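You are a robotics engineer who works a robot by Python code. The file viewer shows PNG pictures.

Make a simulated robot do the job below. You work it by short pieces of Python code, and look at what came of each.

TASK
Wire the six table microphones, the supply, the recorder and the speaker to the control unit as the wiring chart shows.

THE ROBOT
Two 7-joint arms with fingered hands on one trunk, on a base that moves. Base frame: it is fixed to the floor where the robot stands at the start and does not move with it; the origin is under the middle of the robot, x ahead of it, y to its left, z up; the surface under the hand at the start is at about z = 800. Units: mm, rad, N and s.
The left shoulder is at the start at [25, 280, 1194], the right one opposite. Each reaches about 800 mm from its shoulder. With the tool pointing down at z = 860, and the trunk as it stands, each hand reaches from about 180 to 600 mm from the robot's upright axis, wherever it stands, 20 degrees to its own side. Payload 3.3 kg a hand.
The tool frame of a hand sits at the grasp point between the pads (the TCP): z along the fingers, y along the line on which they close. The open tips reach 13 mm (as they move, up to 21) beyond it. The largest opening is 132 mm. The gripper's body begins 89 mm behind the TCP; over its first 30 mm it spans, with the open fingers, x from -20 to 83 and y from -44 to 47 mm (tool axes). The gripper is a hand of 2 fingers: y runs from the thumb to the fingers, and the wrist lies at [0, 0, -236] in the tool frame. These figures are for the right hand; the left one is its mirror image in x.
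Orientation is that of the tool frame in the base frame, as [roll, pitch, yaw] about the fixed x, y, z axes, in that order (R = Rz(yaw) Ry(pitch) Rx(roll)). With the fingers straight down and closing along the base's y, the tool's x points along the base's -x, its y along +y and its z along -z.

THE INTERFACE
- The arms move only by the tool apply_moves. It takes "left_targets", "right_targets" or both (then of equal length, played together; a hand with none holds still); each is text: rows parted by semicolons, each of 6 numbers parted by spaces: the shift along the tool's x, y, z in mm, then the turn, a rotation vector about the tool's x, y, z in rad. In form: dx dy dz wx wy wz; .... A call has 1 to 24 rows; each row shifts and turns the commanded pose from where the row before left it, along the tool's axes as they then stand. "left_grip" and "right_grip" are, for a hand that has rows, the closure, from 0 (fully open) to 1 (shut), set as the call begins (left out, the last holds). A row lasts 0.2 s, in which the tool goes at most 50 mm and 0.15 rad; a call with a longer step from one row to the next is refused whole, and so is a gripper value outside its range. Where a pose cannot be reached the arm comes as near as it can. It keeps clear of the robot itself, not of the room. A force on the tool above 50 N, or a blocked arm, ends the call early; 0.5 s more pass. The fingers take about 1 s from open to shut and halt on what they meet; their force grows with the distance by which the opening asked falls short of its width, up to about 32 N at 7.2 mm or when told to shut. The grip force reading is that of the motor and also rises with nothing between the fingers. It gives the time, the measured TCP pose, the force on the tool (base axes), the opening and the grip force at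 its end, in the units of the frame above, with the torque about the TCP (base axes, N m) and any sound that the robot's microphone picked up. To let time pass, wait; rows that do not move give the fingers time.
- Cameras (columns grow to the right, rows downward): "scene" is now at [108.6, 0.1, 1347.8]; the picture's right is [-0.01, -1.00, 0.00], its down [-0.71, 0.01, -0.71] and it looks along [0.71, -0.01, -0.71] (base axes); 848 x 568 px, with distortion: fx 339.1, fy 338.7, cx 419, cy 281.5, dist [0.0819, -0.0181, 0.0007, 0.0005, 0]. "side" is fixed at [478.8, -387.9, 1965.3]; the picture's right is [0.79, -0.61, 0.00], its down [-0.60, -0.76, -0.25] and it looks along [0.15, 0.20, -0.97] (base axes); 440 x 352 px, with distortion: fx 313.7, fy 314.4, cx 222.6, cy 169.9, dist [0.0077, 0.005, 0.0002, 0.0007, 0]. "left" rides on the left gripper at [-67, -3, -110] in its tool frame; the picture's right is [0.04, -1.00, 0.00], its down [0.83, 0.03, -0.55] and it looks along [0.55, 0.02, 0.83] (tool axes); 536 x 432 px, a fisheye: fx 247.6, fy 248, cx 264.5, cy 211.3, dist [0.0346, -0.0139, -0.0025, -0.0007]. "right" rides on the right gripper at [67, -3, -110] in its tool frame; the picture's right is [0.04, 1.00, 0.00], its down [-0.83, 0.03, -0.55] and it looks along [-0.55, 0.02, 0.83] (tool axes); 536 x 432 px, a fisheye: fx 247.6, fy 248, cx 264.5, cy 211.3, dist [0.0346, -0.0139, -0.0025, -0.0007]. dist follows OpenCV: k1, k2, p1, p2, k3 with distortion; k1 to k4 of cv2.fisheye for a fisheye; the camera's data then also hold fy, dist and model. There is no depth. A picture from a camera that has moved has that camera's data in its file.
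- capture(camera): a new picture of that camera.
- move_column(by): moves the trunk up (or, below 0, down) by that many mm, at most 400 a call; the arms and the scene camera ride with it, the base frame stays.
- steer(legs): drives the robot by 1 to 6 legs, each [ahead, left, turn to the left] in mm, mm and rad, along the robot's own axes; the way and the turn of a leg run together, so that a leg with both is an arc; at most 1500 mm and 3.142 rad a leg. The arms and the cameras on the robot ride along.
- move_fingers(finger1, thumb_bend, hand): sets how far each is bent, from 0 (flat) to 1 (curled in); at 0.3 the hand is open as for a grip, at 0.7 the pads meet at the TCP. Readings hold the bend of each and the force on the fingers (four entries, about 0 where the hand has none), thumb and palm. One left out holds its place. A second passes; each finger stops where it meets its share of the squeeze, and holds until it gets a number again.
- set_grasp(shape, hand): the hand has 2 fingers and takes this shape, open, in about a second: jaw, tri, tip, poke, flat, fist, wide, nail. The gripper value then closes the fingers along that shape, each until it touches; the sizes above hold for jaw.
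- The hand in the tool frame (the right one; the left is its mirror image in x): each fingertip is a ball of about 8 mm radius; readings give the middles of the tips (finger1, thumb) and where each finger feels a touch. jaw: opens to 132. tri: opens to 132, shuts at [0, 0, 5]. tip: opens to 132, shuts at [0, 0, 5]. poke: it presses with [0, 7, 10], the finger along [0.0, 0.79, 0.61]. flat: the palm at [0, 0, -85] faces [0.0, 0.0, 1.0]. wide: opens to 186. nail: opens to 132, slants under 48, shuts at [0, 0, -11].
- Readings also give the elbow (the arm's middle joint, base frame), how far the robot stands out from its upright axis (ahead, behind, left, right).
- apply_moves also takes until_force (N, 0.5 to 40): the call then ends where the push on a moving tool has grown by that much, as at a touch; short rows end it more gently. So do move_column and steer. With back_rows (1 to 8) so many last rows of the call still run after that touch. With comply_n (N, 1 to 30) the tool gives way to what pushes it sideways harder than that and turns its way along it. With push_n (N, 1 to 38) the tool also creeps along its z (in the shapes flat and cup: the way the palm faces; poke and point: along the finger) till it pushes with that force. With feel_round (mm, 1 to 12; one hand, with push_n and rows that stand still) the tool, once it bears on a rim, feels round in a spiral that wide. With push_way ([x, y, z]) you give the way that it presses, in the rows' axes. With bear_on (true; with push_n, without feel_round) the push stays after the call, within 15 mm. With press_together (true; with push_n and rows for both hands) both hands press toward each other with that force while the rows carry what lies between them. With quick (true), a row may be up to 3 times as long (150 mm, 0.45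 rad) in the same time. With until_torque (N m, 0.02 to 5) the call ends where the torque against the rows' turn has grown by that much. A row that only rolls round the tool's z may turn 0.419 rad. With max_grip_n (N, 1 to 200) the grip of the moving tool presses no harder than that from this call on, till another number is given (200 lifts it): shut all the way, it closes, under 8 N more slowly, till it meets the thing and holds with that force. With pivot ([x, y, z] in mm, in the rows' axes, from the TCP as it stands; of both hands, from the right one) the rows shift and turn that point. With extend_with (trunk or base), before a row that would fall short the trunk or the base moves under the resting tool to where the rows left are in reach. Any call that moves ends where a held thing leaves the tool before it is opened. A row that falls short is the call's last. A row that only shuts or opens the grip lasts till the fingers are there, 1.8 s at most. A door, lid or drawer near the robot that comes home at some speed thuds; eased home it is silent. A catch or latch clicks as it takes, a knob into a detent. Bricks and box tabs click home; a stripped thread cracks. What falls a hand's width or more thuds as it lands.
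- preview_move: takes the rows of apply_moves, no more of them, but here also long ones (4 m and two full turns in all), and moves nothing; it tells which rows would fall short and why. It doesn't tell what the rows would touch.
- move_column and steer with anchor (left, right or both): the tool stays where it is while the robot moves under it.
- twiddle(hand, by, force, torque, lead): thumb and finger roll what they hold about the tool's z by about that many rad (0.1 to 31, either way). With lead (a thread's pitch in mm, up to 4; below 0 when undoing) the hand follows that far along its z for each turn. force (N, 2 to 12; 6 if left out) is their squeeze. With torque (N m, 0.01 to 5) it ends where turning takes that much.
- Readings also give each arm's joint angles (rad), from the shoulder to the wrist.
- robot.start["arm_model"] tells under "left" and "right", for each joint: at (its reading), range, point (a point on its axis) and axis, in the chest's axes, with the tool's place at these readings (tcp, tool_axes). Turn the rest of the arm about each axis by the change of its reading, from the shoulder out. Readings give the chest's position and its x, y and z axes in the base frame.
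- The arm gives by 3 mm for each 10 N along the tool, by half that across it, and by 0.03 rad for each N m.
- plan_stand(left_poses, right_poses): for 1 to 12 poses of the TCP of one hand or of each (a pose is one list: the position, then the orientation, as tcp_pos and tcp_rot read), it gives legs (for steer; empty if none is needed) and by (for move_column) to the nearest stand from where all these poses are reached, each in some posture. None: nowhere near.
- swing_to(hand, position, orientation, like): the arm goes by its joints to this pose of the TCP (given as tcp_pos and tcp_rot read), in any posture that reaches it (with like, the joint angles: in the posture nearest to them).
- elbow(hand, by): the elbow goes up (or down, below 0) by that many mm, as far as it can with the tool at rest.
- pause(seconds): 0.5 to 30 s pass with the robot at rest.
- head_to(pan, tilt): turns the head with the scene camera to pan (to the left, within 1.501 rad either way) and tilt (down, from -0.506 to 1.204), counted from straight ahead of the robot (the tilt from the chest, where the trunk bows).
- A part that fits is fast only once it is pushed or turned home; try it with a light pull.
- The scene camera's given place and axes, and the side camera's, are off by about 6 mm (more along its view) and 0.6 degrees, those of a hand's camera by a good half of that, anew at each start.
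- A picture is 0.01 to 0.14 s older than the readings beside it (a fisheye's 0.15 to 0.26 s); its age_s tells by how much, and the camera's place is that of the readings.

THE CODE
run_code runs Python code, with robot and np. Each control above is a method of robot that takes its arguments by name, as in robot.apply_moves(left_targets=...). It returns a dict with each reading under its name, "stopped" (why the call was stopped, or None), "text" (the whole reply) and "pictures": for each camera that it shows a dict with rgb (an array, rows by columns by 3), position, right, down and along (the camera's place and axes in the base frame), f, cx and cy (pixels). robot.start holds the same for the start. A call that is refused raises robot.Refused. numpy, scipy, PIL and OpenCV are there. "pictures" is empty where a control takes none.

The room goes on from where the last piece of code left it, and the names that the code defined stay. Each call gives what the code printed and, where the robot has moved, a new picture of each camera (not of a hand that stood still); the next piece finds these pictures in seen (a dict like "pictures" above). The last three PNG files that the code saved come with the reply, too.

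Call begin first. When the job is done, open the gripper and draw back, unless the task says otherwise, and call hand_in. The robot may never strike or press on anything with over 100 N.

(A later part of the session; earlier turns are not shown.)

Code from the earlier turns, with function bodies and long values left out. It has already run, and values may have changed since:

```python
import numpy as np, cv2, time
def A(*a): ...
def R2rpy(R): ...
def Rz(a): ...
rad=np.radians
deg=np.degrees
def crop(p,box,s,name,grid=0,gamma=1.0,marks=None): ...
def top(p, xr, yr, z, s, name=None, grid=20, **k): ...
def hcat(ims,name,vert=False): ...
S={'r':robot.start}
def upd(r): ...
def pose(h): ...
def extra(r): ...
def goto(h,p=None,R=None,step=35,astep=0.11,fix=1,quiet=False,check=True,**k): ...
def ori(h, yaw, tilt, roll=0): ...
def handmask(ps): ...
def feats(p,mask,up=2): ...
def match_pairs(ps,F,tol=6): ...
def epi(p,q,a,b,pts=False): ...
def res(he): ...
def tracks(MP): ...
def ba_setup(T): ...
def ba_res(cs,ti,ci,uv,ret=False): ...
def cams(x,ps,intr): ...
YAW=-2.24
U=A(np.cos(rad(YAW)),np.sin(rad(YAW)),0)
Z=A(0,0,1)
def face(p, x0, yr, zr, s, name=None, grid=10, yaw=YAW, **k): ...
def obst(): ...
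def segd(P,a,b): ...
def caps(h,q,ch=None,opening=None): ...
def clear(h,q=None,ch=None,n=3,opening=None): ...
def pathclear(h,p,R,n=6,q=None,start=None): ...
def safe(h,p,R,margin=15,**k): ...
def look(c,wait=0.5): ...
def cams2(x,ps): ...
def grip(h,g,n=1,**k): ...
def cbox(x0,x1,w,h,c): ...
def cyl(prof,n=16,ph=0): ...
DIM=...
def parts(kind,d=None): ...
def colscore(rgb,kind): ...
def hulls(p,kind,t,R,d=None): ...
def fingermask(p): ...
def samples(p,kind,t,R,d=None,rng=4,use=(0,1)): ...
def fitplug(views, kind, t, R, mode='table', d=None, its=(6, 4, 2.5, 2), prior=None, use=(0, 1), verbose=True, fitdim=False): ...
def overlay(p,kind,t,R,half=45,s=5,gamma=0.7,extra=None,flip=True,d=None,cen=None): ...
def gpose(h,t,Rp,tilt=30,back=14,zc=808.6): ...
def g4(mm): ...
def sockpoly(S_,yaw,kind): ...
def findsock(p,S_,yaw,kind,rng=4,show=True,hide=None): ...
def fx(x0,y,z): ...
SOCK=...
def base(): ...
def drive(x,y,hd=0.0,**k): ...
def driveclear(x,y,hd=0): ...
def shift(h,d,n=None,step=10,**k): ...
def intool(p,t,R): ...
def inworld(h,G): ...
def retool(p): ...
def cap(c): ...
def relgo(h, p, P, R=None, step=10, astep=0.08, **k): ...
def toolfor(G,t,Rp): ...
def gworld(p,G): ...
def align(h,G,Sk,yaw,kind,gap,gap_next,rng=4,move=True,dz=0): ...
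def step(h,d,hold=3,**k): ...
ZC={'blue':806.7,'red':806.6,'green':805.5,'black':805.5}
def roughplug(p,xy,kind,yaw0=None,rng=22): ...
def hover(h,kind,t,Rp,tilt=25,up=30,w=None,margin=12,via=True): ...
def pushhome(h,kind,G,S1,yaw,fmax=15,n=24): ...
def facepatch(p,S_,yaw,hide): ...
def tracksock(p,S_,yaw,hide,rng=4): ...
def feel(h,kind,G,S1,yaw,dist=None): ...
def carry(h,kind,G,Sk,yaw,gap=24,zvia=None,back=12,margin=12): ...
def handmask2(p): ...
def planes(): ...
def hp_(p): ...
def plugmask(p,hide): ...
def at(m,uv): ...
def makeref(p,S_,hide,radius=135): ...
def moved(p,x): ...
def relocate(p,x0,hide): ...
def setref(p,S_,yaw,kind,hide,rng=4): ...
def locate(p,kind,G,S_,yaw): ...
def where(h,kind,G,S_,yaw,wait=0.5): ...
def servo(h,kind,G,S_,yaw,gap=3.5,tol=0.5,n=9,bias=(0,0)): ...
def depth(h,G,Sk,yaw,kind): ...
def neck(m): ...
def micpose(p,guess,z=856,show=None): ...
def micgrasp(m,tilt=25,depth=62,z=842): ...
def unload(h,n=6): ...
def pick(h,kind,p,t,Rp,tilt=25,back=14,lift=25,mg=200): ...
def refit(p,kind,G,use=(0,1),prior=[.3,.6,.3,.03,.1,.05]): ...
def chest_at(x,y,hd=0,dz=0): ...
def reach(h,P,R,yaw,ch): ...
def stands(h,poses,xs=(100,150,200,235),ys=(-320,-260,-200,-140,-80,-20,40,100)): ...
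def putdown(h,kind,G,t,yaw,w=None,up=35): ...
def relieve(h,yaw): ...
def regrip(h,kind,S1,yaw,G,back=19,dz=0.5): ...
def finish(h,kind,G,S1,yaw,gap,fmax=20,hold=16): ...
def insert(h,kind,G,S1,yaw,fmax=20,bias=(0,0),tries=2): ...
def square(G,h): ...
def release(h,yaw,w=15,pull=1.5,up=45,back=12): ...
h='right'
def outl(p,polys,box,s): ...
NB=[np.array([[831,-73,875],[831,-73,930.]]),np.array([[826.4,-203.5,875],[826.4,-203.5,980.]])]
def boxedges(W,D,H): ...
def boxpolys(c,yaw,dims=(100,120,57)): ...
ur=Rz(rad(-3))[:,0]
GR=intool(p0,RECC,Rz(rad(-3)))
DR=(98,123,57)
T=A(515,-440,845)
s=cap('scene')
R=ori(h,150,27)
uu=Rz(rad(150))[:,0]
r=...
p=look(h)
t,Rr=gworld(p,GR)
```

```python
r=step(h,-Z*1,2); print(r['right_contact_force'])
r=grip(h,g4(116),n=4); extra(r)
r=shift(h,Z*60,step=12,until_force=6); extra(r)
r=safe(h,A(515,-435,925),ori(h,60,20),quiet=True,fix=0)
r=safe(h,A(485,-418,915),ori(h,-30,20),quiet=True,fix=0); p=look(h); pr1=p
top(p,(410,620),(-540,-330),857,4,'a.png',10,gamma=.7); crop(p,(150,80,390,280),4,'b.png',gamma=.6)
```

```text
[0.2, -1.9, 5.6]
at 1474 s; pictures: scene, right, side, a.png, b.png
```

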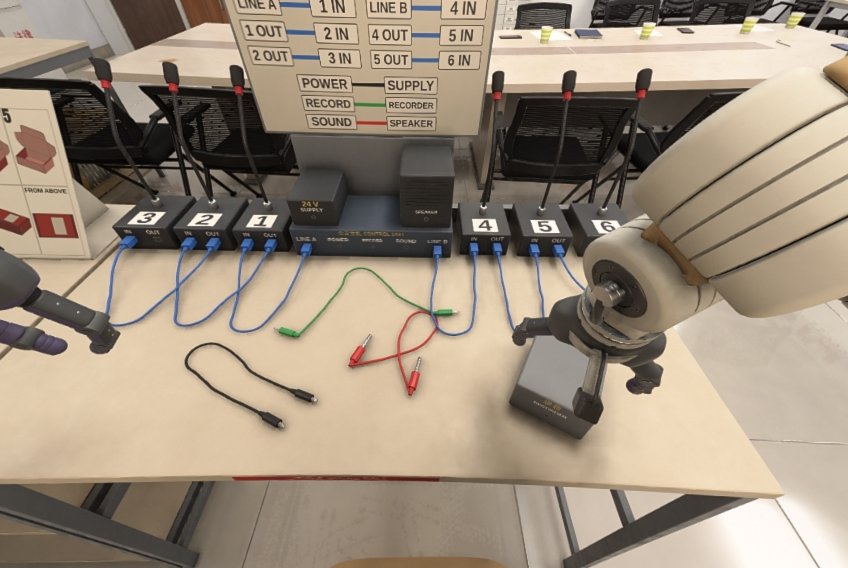

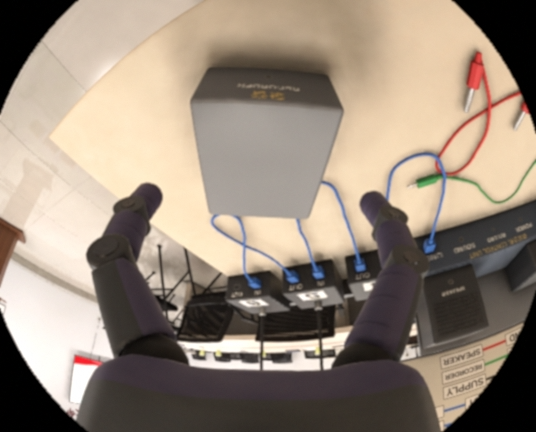

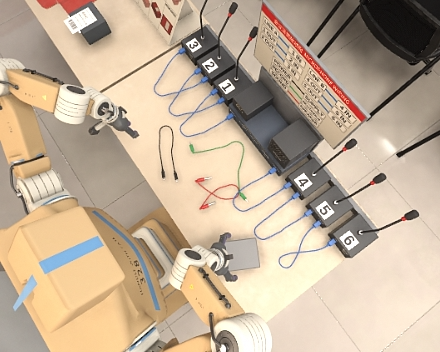

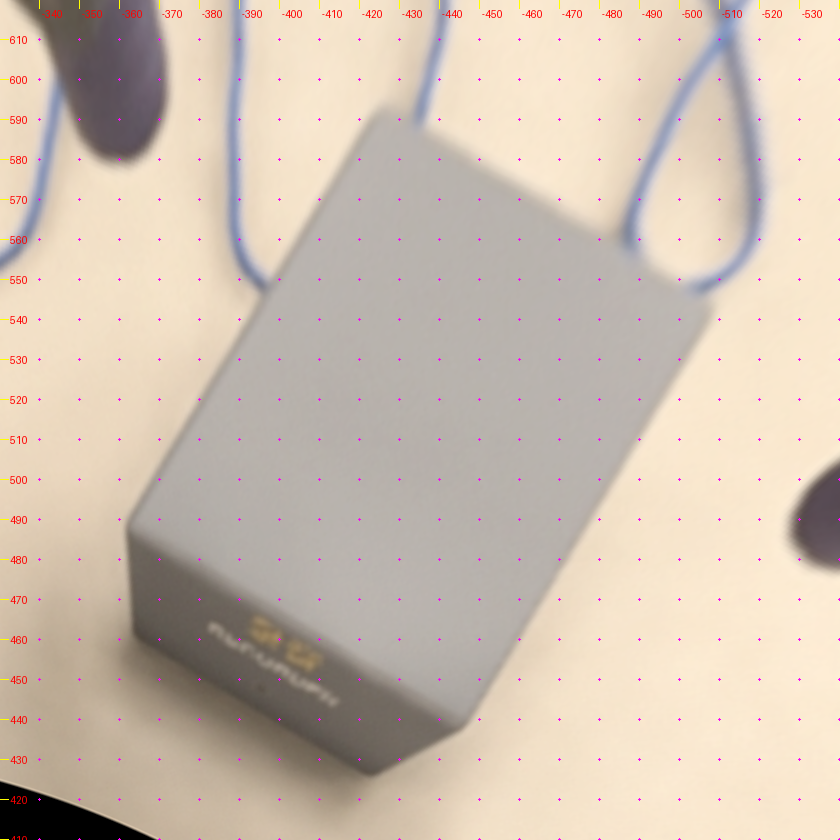

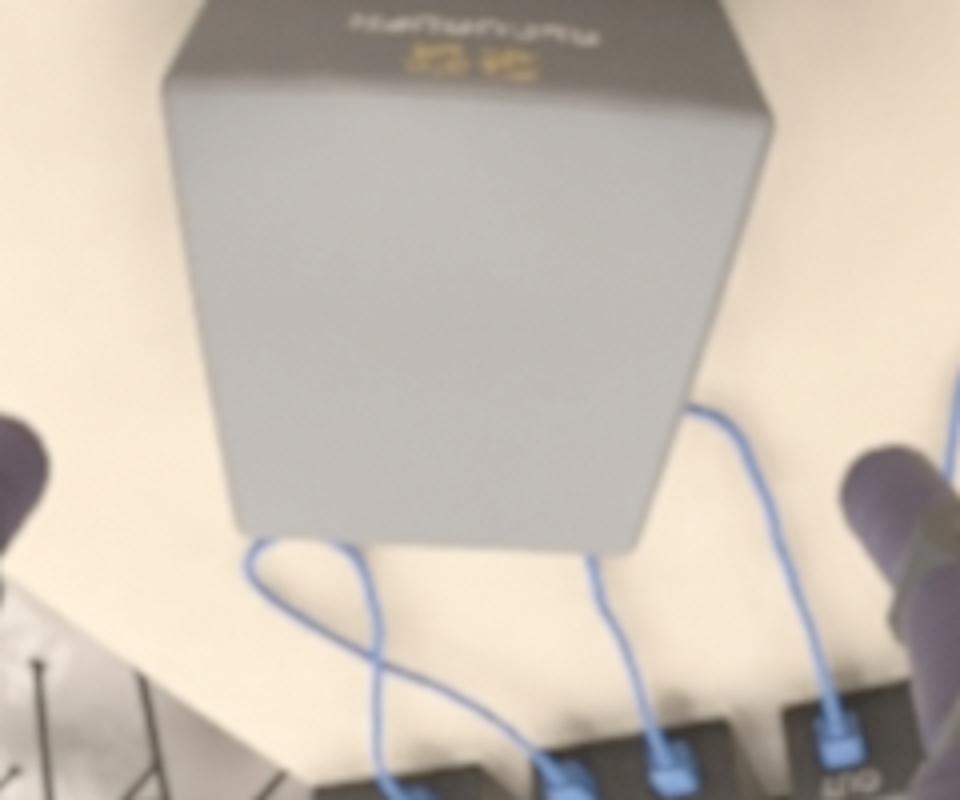

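```python
RECC=A(516,-435.5,800); yw=-30.7; ur=Rz(rad(yw))[:,0]; R=ori(h,yw,20); r=grip(h,g4(110),n=2); tm=np.mean(S['r']['right_fingertips'],0)
B=RECC-ur*10+Z*844
B[2]=844
r=relgo(h,p,B+Z*35-R@tm,R,step=10); p=look(h)
r=relgo(h,p,B-R@tm,R,step=5,until_force=4); extra(r); p=look(h); print(p['tcp']+p['R']@tm,B)
r=grip(h,1.0,n=6,max_grip_n=200); print(r['right_opening'],r['right_gripper_force'],r.get('right_touch'),r['right_contact_force'])
p0=look(h); GR=intool(p0,RECC,Rz(rad(yw))); a=outl(p0,boxpolys(RECC,yw,DR),(120,60,410,300),2.5)
r=shift(h,Z*20,step=5); r=step(h,Z*0,3); print(r['right_mean force'],r['right_moment'])
r=safe(h,A(540,-436,950),ori(h,-3,20),step=15,astep=0.07,quiet=True,fix=0); extra(r)
p=look(h); t,Rr=gworld(p,GR); b=outl(p,[t+np.array([a_,b_])@Rr.T for a_,b_ in boxedges(*DR)],(120,60,410,300),2.5); hcat([a,b],None).save('a.png')
```

```text
[ 505.95 -428.27  843.6 ] [ 507.4  -430.39  844.  ]
89.9 32.3 [[-0.2, 48.0, 4.7], [-0.4, -51.9, 0.0]] [-1.5, -2.9, 0.4]
[0.0, -0.05, -6.89] [0.05, 0.06, 0.01]
at 1486 s; pictures: scene, right, side, a.png
```

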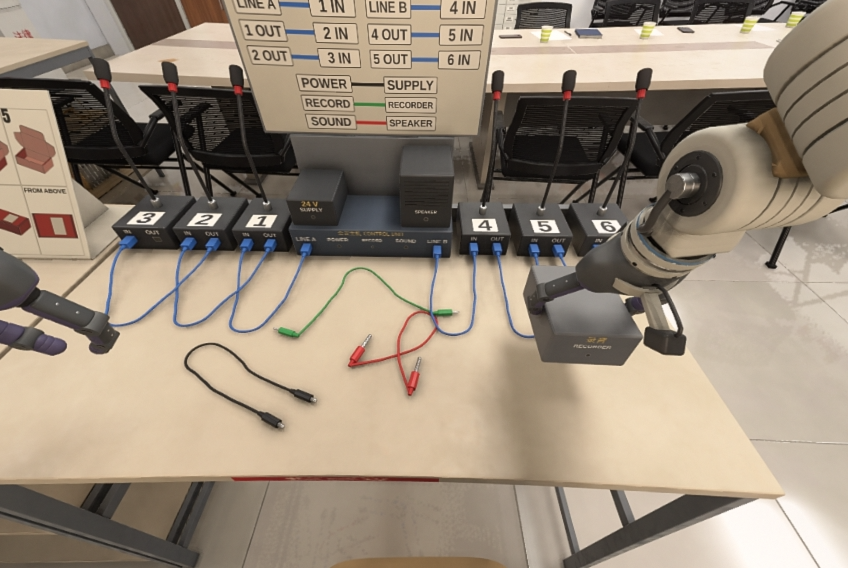

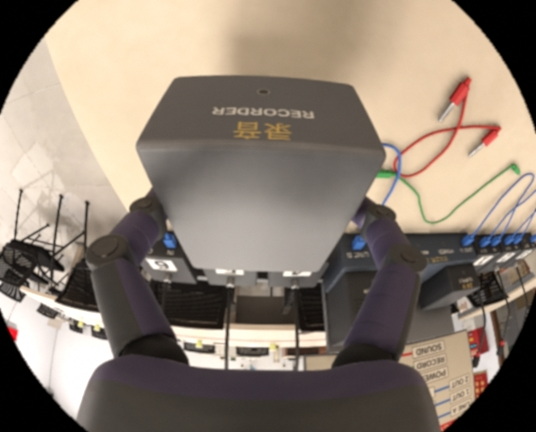

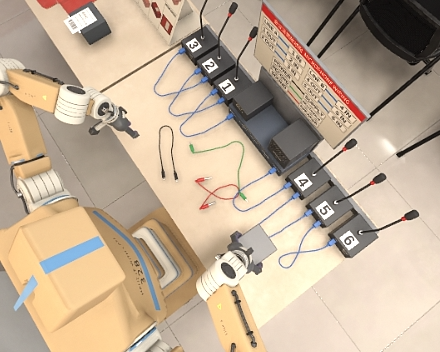

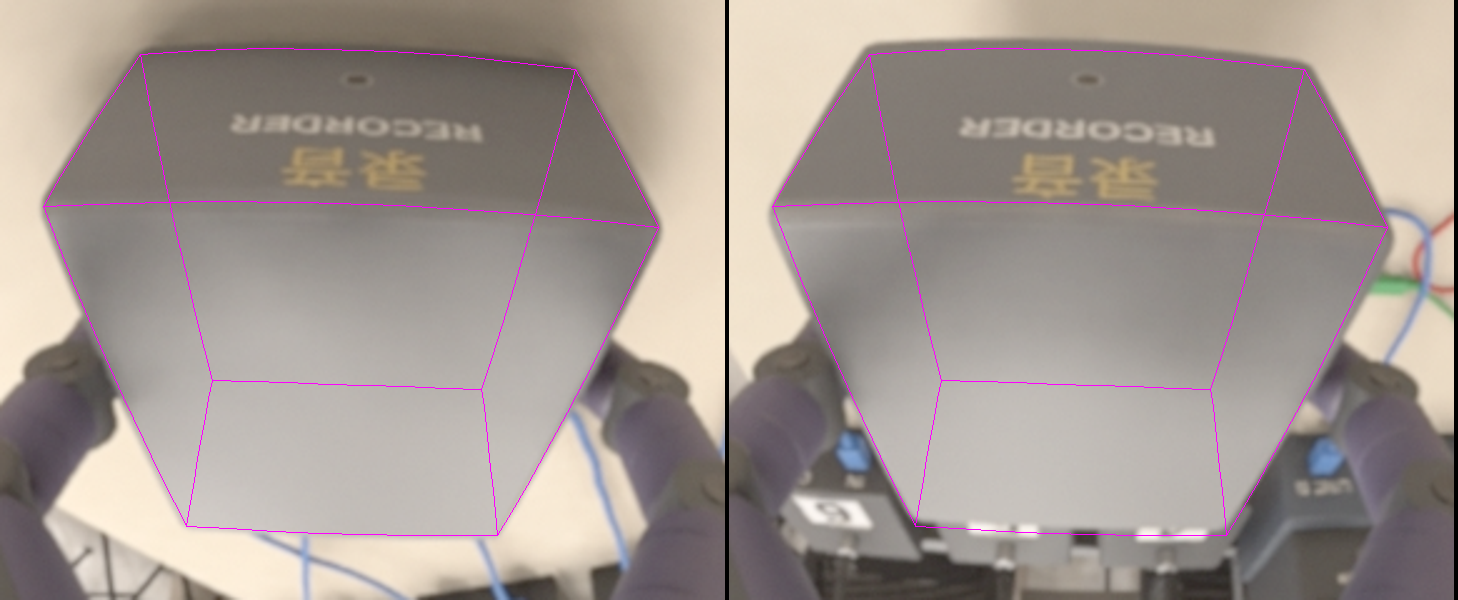

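```python
r=safe(h,A(590,-400,955),ori(h,-3,20),step=15,quiet=True,fix=0)
print(driveclear(232,25)); r=drive(232,25)
P,R=toolfor(GR,A(735,-134,900),Rz(rad(YAW))); r=safe(h,P,R,step=12,quiet=True,fix=0); extra(r)
p=look(h); t,Rr=gworld(p,GR); print(t,deg(R2rpy(Rr)),S['r']['right_contact_force'])
outl(p,[t+np.array([a_,b_])@Rr.T for a_,b_ in boxedges(*DR)]+NB,(100,60,430,340),3).save('a.png')
```

```text
(139, 'f2', 'speaker', 'right')
base [232.8, 30.3, -0.02] None
[ 735.42 -134.03  902.86] [ 0.21 -0.08 -2.38] [-0.1, 0.1, -7.1]
at 1492 s; pictures: scene, right, left, side, a.png
```

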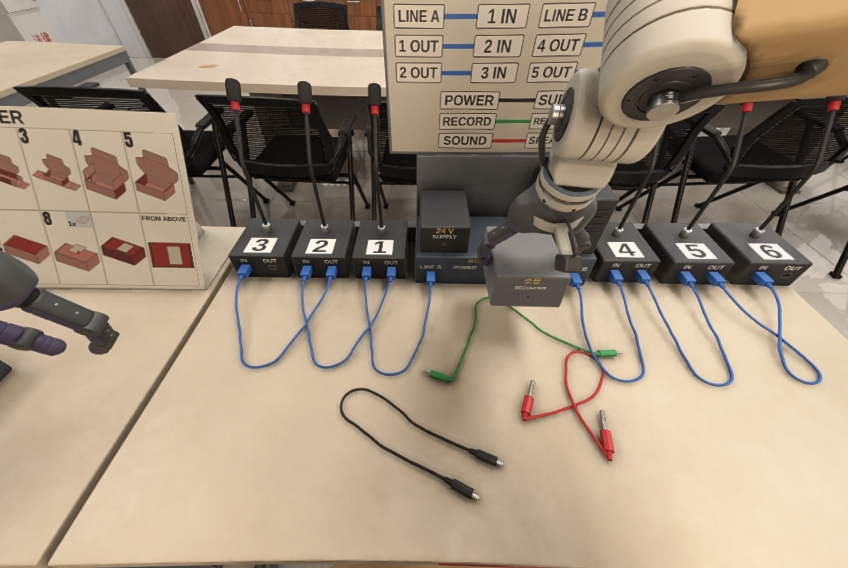

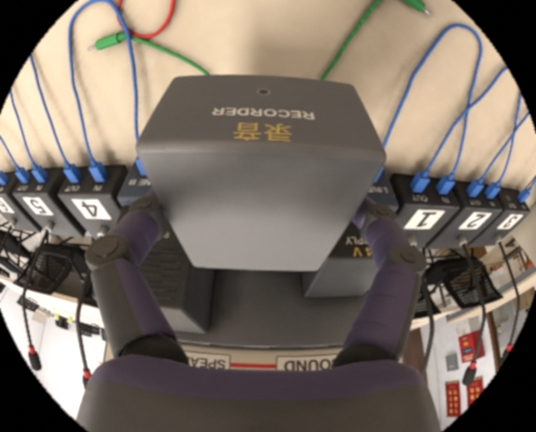

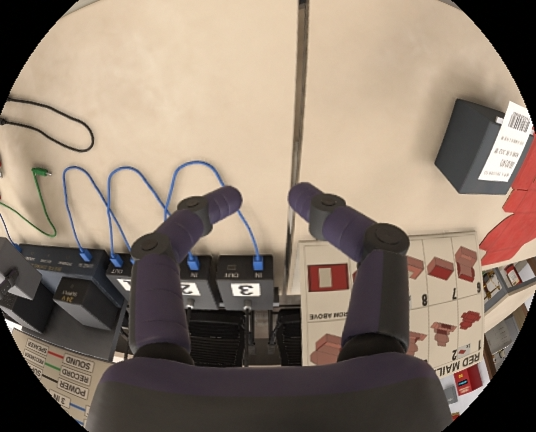

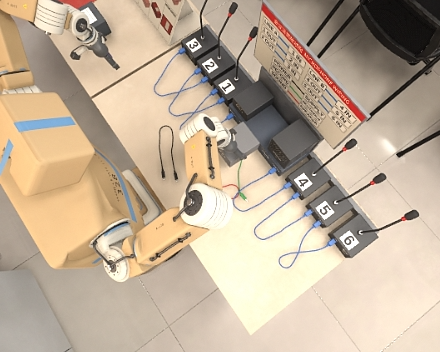

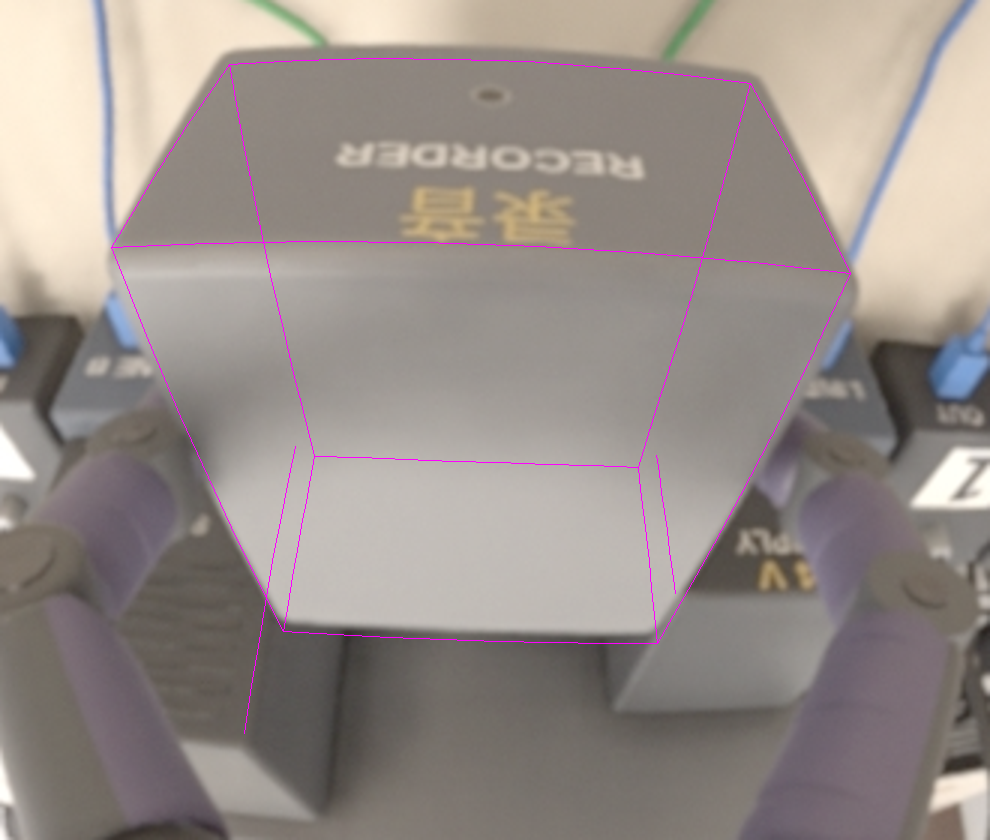

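```python
P,R=toolfor(GR,A(829,-137.3,888),Rz(rad(YAW))); r=relgo(h,p,P,R,step=5,until_force=3.5); extra(r); p=look(h); t,Rr=gworld(p,GR); print(r['stopped'],t,S['r']['right_contact_force'])
for i in range(12):
    F=S['r']['right_contact_force']
    if F[2]>0.5: break
    r=step(h,-Z*(3 if i<2 else 1.5),1); print(r['right_tcp_pos'],r['right_contact_force'],r['right_moment'])
p=look(h); t,Rr=gworld(p,GR); print(t)
outl(p,[t+np.array([a_,b_])@Rr.T for a_,b_ in boxedges(*DR)]+NB,(100,60,430,340),3).save('a.png')
```

```text
None [ 831.16 -137.65  889.36] [-0.3, -0.6, -7.1]
[815.1, -136.5, 933.7] [0.1, -0.7, -7.7] [-0.01, 0.04, 0.03]
[814.9, -135.9, 931.1] [0.0, 0.6, -7.7] [0.03, 0.06, 0.03]
[815.3, -136.9, 927.6] [0.4, 0.1, -7.0] [0.05, 0.08, 0.03]
[814.0, -137.5, 927.1] [0.1, 0.9, -7.1] [0.01, 0.07, -0.01]
[815.1, -136.3, 926.0] [-0.2, -0.2, -7.4] [0.03, 0.07, 0.01]
[816.7, -136.7, 924.8] [-1.1, 0.1, -5.5] [0.05, 0.04, 0.01]
[816.6, -136.4, 922.8] [-0.4, -0.5, -6.0] [0.06, 0.01, -0.02]
[814.8, -135.3, 921.2] [-0.8, -1.3, -5.4] [0.08, -0.01, -0.01]
[815.1, -136.1, 920.8] [-1.5, -0.3, -3.4] [0.18, -0.04, -0.06]
[815.2, -136.3, 920.3] [-3.1, -0.8, 0.1] [0.24, -0.05, -0.03]
[814.4, -136.4, 920.7] [-0.9, -2.1, 2.8] [0.2, -0.06, -0.01]
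[ 830.13 -138.72  872.24]
at 1503 s; pictures: scene, right, side, a.png
```

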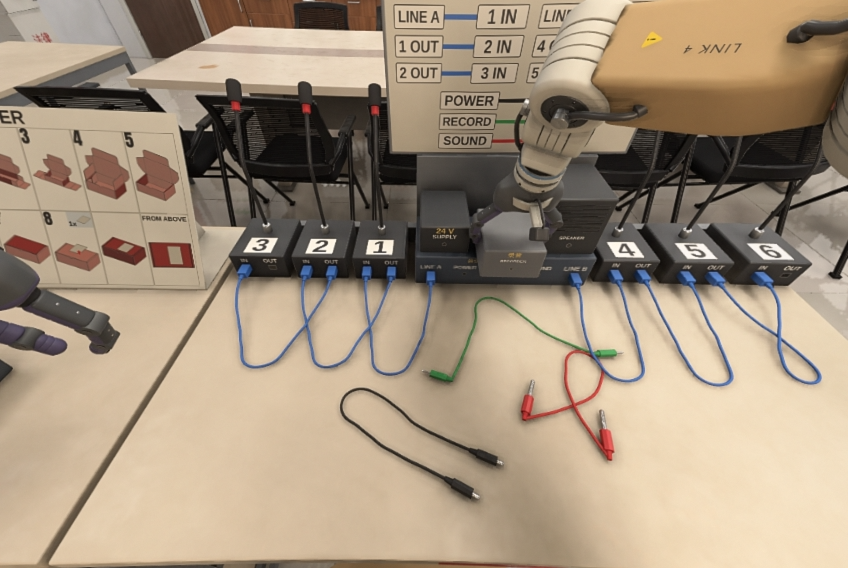

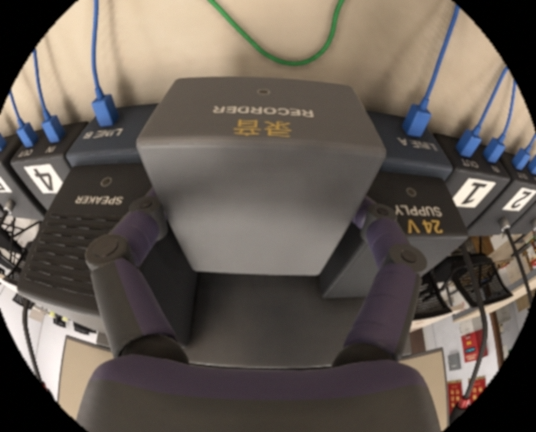

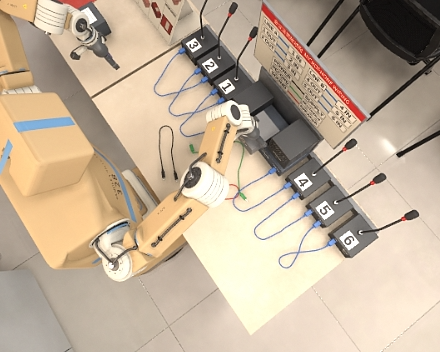

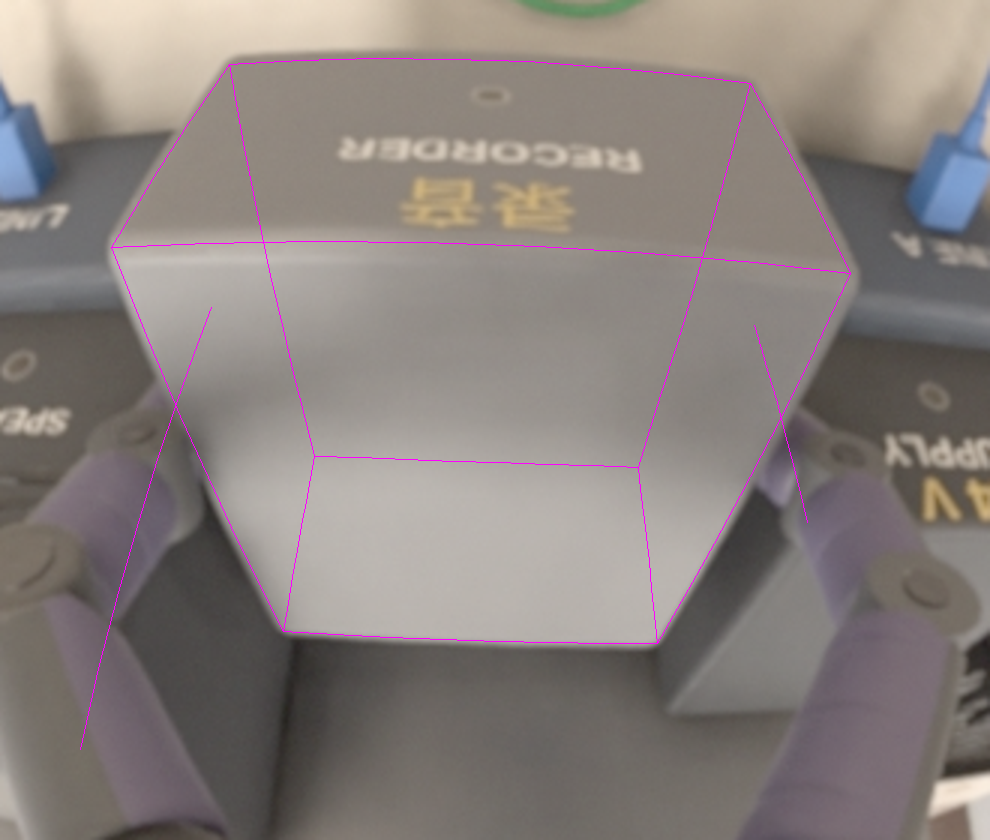

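```python
r=step(h,Z*0.7,1); r=grip(h,g4(106),n=4); extra(r); print(r['right_contact_force'],r['right_opening'])
r=shift(h,-U*36-Z*14,step=6,until_force=5); extra(r); p=look(h); a=outl(p,boxpolys(A(830,-138,874),YAW,DR),(100,60,430,340),2.2)
r=grip(h,1.0,n=5,max_grip_n=25); print(r['right_opening'],r.get('right_touch'))
r=shift(h,U*34,step=3,until_force=12); extra(r); print(r['stopped'],r['right_contact_force'])
r=shift(h,-U*1.5); r=grip(h,g4(108),n=3); r=shift(h,-U*45,step=10); r=grip(h,g4(60),n=3,max_grip_n=200)
p=look(h); b=outl(p,boxpolys(A(863,-139.3,874),YAW,DR),(100,60,430,340),2.2); hcat([a,b],None).save('a.png'); print(p['tcp'])
```

```text
[-0.8, -0.1, -0.3] 107.7
91.8 [[0.0, 48.3, 5.0], [0.1, -51.8, 3.8]]
None [-7.6, -0.5, 3.1]
[ 767.54 -134.82  904.75]
at 1520 s; pictures: scene, right, side, a.png
```

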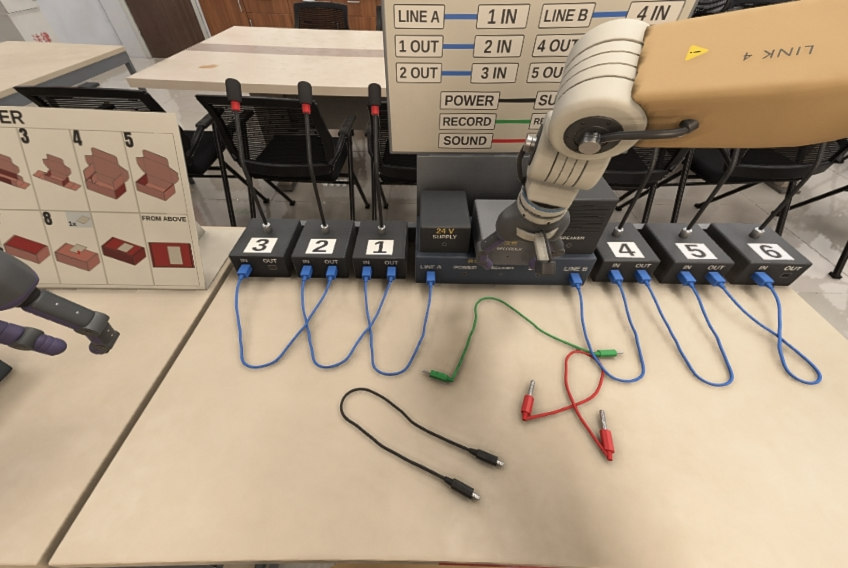

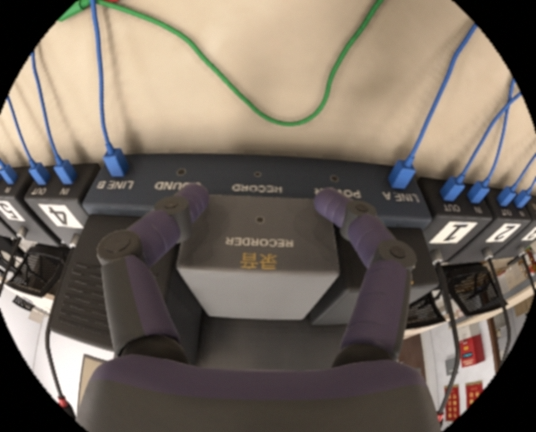

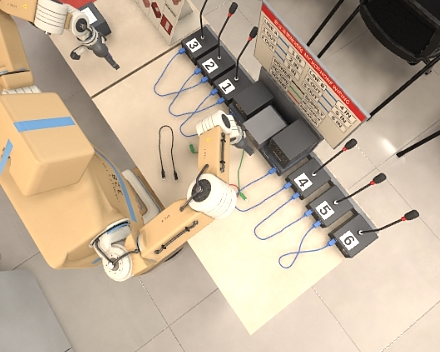

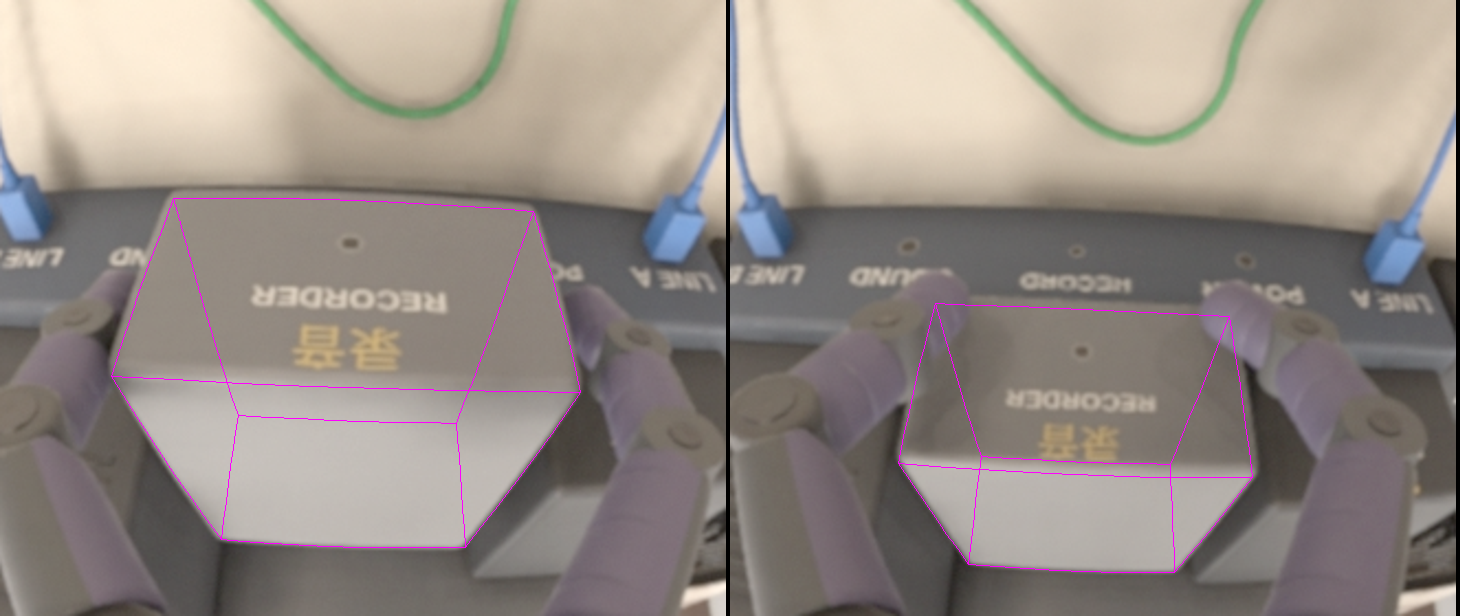

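```python
R=ori(h,YAW,35); tm=np.mean(S['r']['right_fingertips'],0)
r=relgo(h,p,A(783,-136.5,897)-R@tm,R,step=6,until_force=4); extra(r)
r=shift(h,U*42,step=2,until_force=12); extra(r); p=look(h); print(r['stopped'],p['tcp']+p['R']@tm,S['r']['right_contact_force'])
r=step(h,U*2,2); p=look(h); print(p['tcp']+p['R']@tm,S['r']['right_contact_force'])
r=shift(h,-U*70+Z*20,step=10); r=grip(h,g4(110),n=3); p5=look(h)
r=safe(h,A(750,-136,990),ori(h,-3,20),quiet=True,fix=0); p6=look(h)
a=face(p5,833.3,(-300,20),(800,960),3.5,None,10,gamma=.6); b=top(p6,(800,970),(-300,20),932.5,3.5,None,10,gamma=0.6); hcat([a,b],None,vert=True).save('a.png')
```

```text
>> stopped in row 22 (right hand): the force on the tool changed by as much as was asked; the commanded pose now lies on the row's line, as far along as the tool got
stopped in row 22 (right hand): the force on the tool changed by as much as was asked; the commanded pose now lies on the row's line, as far along as the tool got [ 819.11 -137.65  896.76] [-4.0, 1.0, -1.9]
[ 819.15 -137.2   896.39] [-9.8, 0.0, 1.8]
at 1534 s; pictures: scene, right, side, a.png
```

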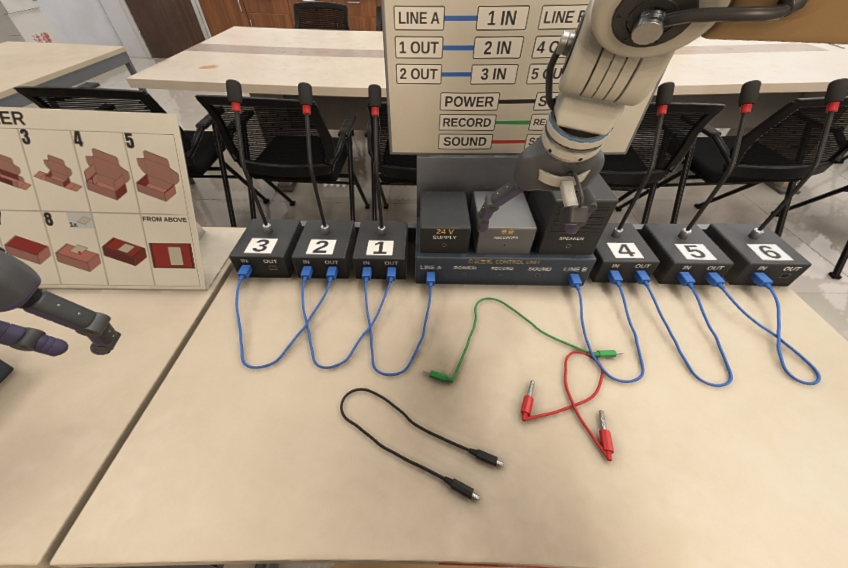

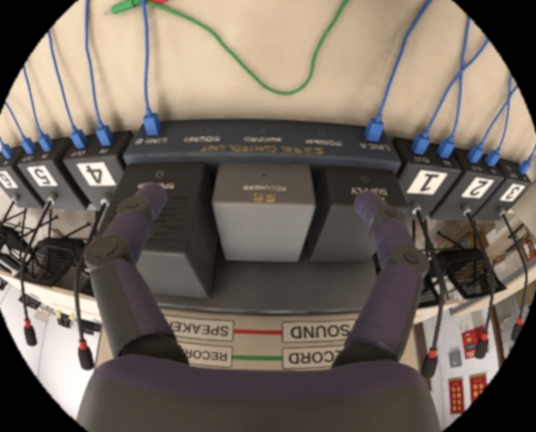

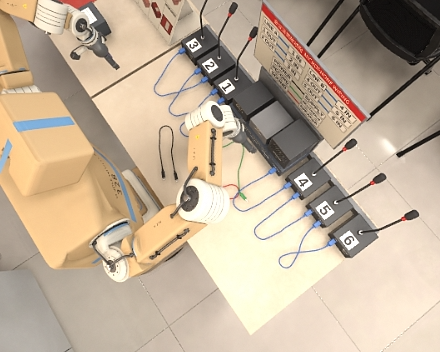

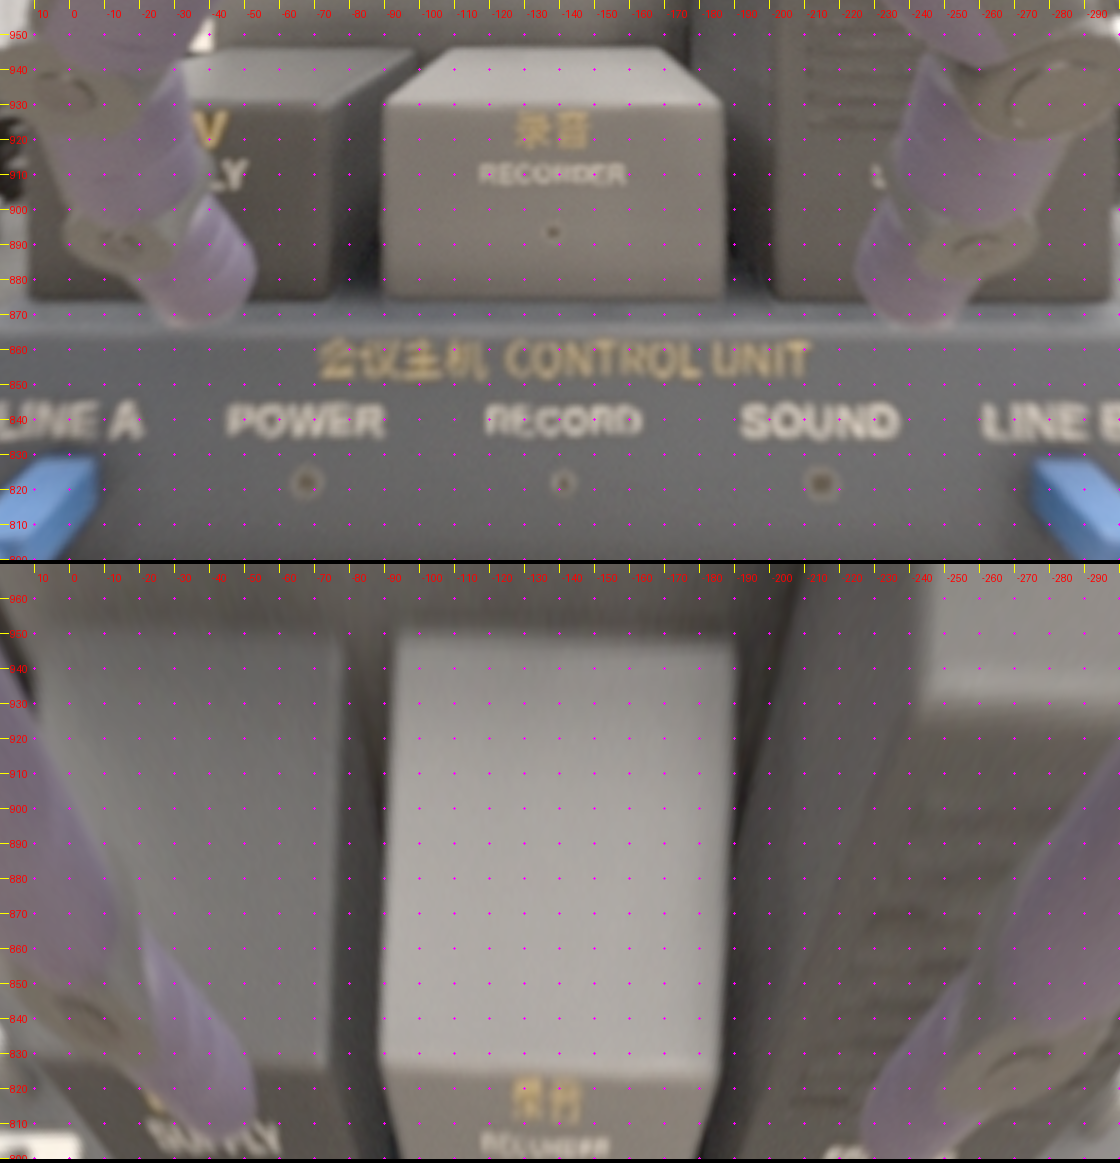

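```python
SOCK['RECORDER']=fx(833.3,-138.2,892.5)
b=base()
r=safe('right',A(680,-200,1000),ori('right',-10,15),quiet=True,fix=0,grip=g4(26))
r=safe('right',A(b[0]+298,b[1]-390,1000),ori('right',-30,5),quiet=True,fix=0)
h='left'
stands(h,[(A(505,-60,800),ori(h,-110,15),-110),(A(470,-30,800),ori(h,-125,15),-125)],xs=(100,140,170,200))
stands(h,[(A(808,-69,820),ori(h,-2,15),-2),(A(820,-33,882),ori(h,-2,15),-2)],xs=(200,235))
```

```text
-320   -260   -200   -140    -80    -20     40    100
 100    0.30   0.38   0.46   0.39   0.21  -0.01  -0.12  -0.47
 140    0.31   0.39   0.47   0.45   0.27   0.07  -0.17  -0.34
 170    0.30   0.38   0.42   0.48   0.29   0.09  -0.12  -0.27
 200    0.29   0.26   0.29   0.37   0.30   0.11  -0.10  -0.22
        -320   -260   -200   -140    -80    -20     40    100
 200    0.00   0.00  -0.06  -0.19  -0.41  -0.72  -1.05  -1.31
 235    0.14   0.17   0.09  -0.13  -0.23  -0.55  -0.89  -1.18
at 1537 s; pictures: scene, right, side
```

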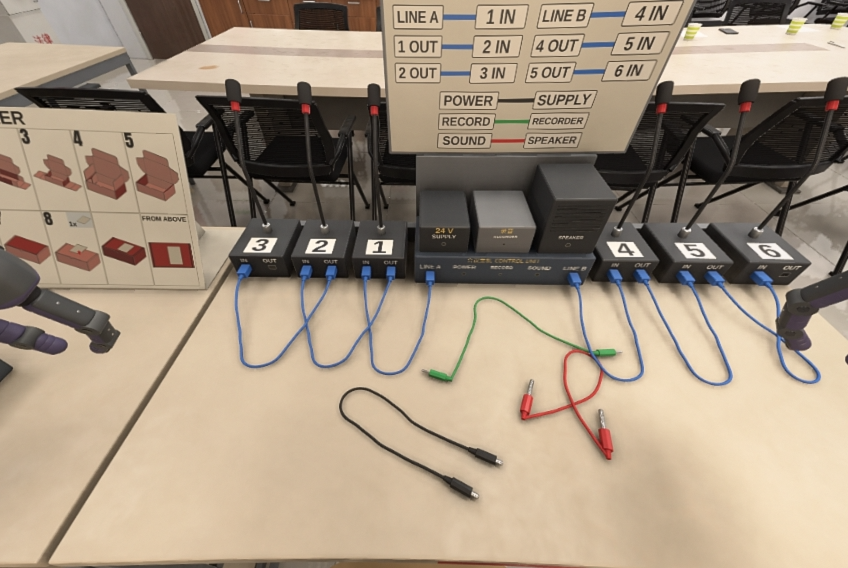

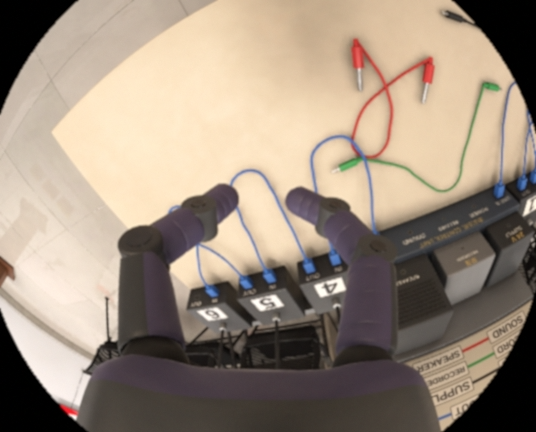

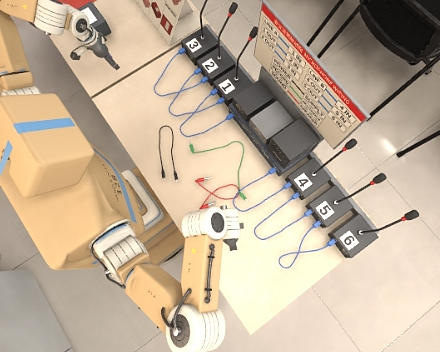

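```python
print(driveclear(195,-270)); r=drive(195,-270)
r=upd(robot.set_grasp(shape='nail',hand=h)); r=grip(h,g4(24),n=2)
r=safe(h,A(520,0,880),ori(h,-60,10),quiet=True,fix=0); pk0=look(h)
r=safe(h,A(500,-60,835),ori(h,-60,10),quiet=True,fix=0); pk1=look(h)
r=safe(h,A(500,-65,835),ori(h,-110,10),quiet=True,fix=0); p=look(h); pk2=p
hcat([top(pk1,(440,560),(-120,0),806,6,None,10,gamma=.6),top(pk2,(440,560),(-120,0),806,6,None,10,gamma=.6)],None).save('a.png')
```

```text
(301, 'f1', 'speaker', 'right')
base [199.2, -270.0, -0.013] None
at 1552 s; pictures: scene, right, left, side, a.png
```

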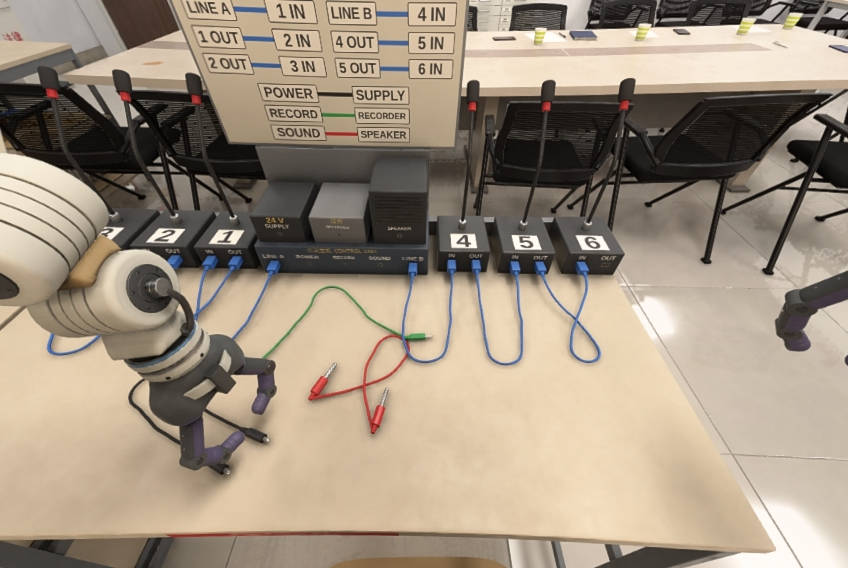

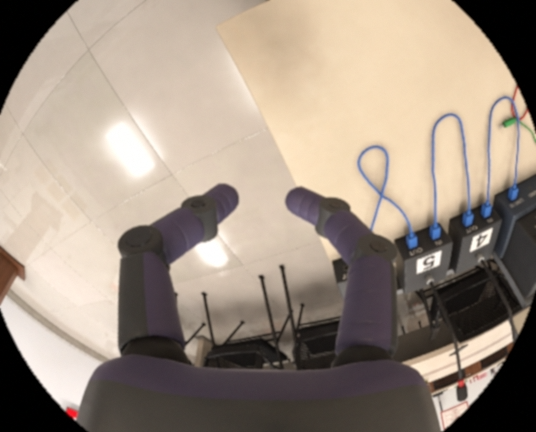

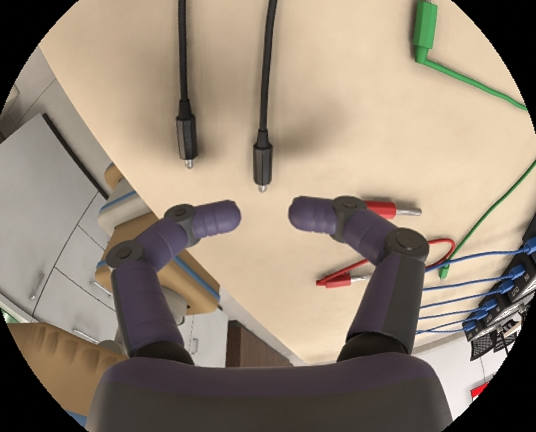

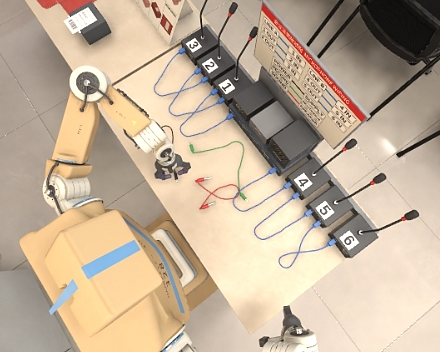

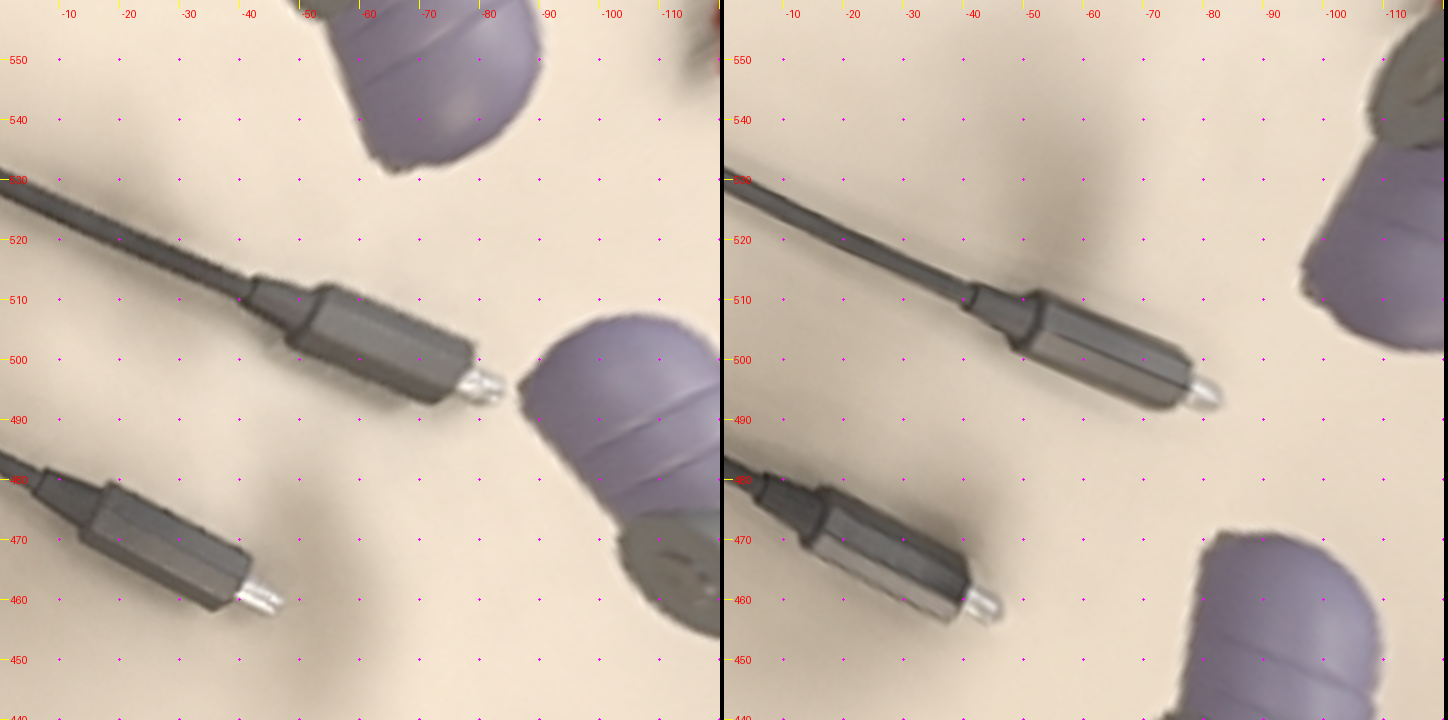

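```python
DIM['black']=[24,11.4,11.4,10,5.5,5.5]; ZC['black']=805.4
t,Rp=roughplug(pk2,(502,-63),'black',-112)
t,Rp,dd=fitplug([pk1,pk2],'black',t,Rp,fitdim=True)
hcat([overlay(pk1,'black',t,Rp,35,7,d=dd),overlay(pk2,'black',t,Rp,35,7,d=dd)],None).save('a.png')
n=Rp[:,1]; c=t-Rp[:,0]*16; R=ori(h,deg(R2rpy(Rp))[2]+90,5); B=c-n*22; B[2]=811
r=safe(h,B+Z*30+10.5*R[:,2],R,quiet=True,fix=0,grip=g4(2)); p=look(h)
r=relgo(h,p,B+10.5*R[:,2],R,step=5,until_force=3); extra(r)
r=shift(h,n*33,step=4,until_force=4); extra(r); r=shift(h,-n*4+Z*35,step=10); r=grip(h,g4(22),n=2); p=look(h)
top(p,(440,600),(-140,20),805.4,5,'b.png',10)
```

```text
fit black t [496.48 -74.32 805.4 ] rpy [   0.     -0.   -112.87] n [52] med 0.23 
 fit black t [496.89 -74.26 805.4 ] rpy [   0.     -0.   -112.27] n [58, 54] med 0.59 [23.12 12.15 11.4  10.    2.68  5.5 ]
at 1563 s; pictures: scene, left, side, a.png, b.png
```

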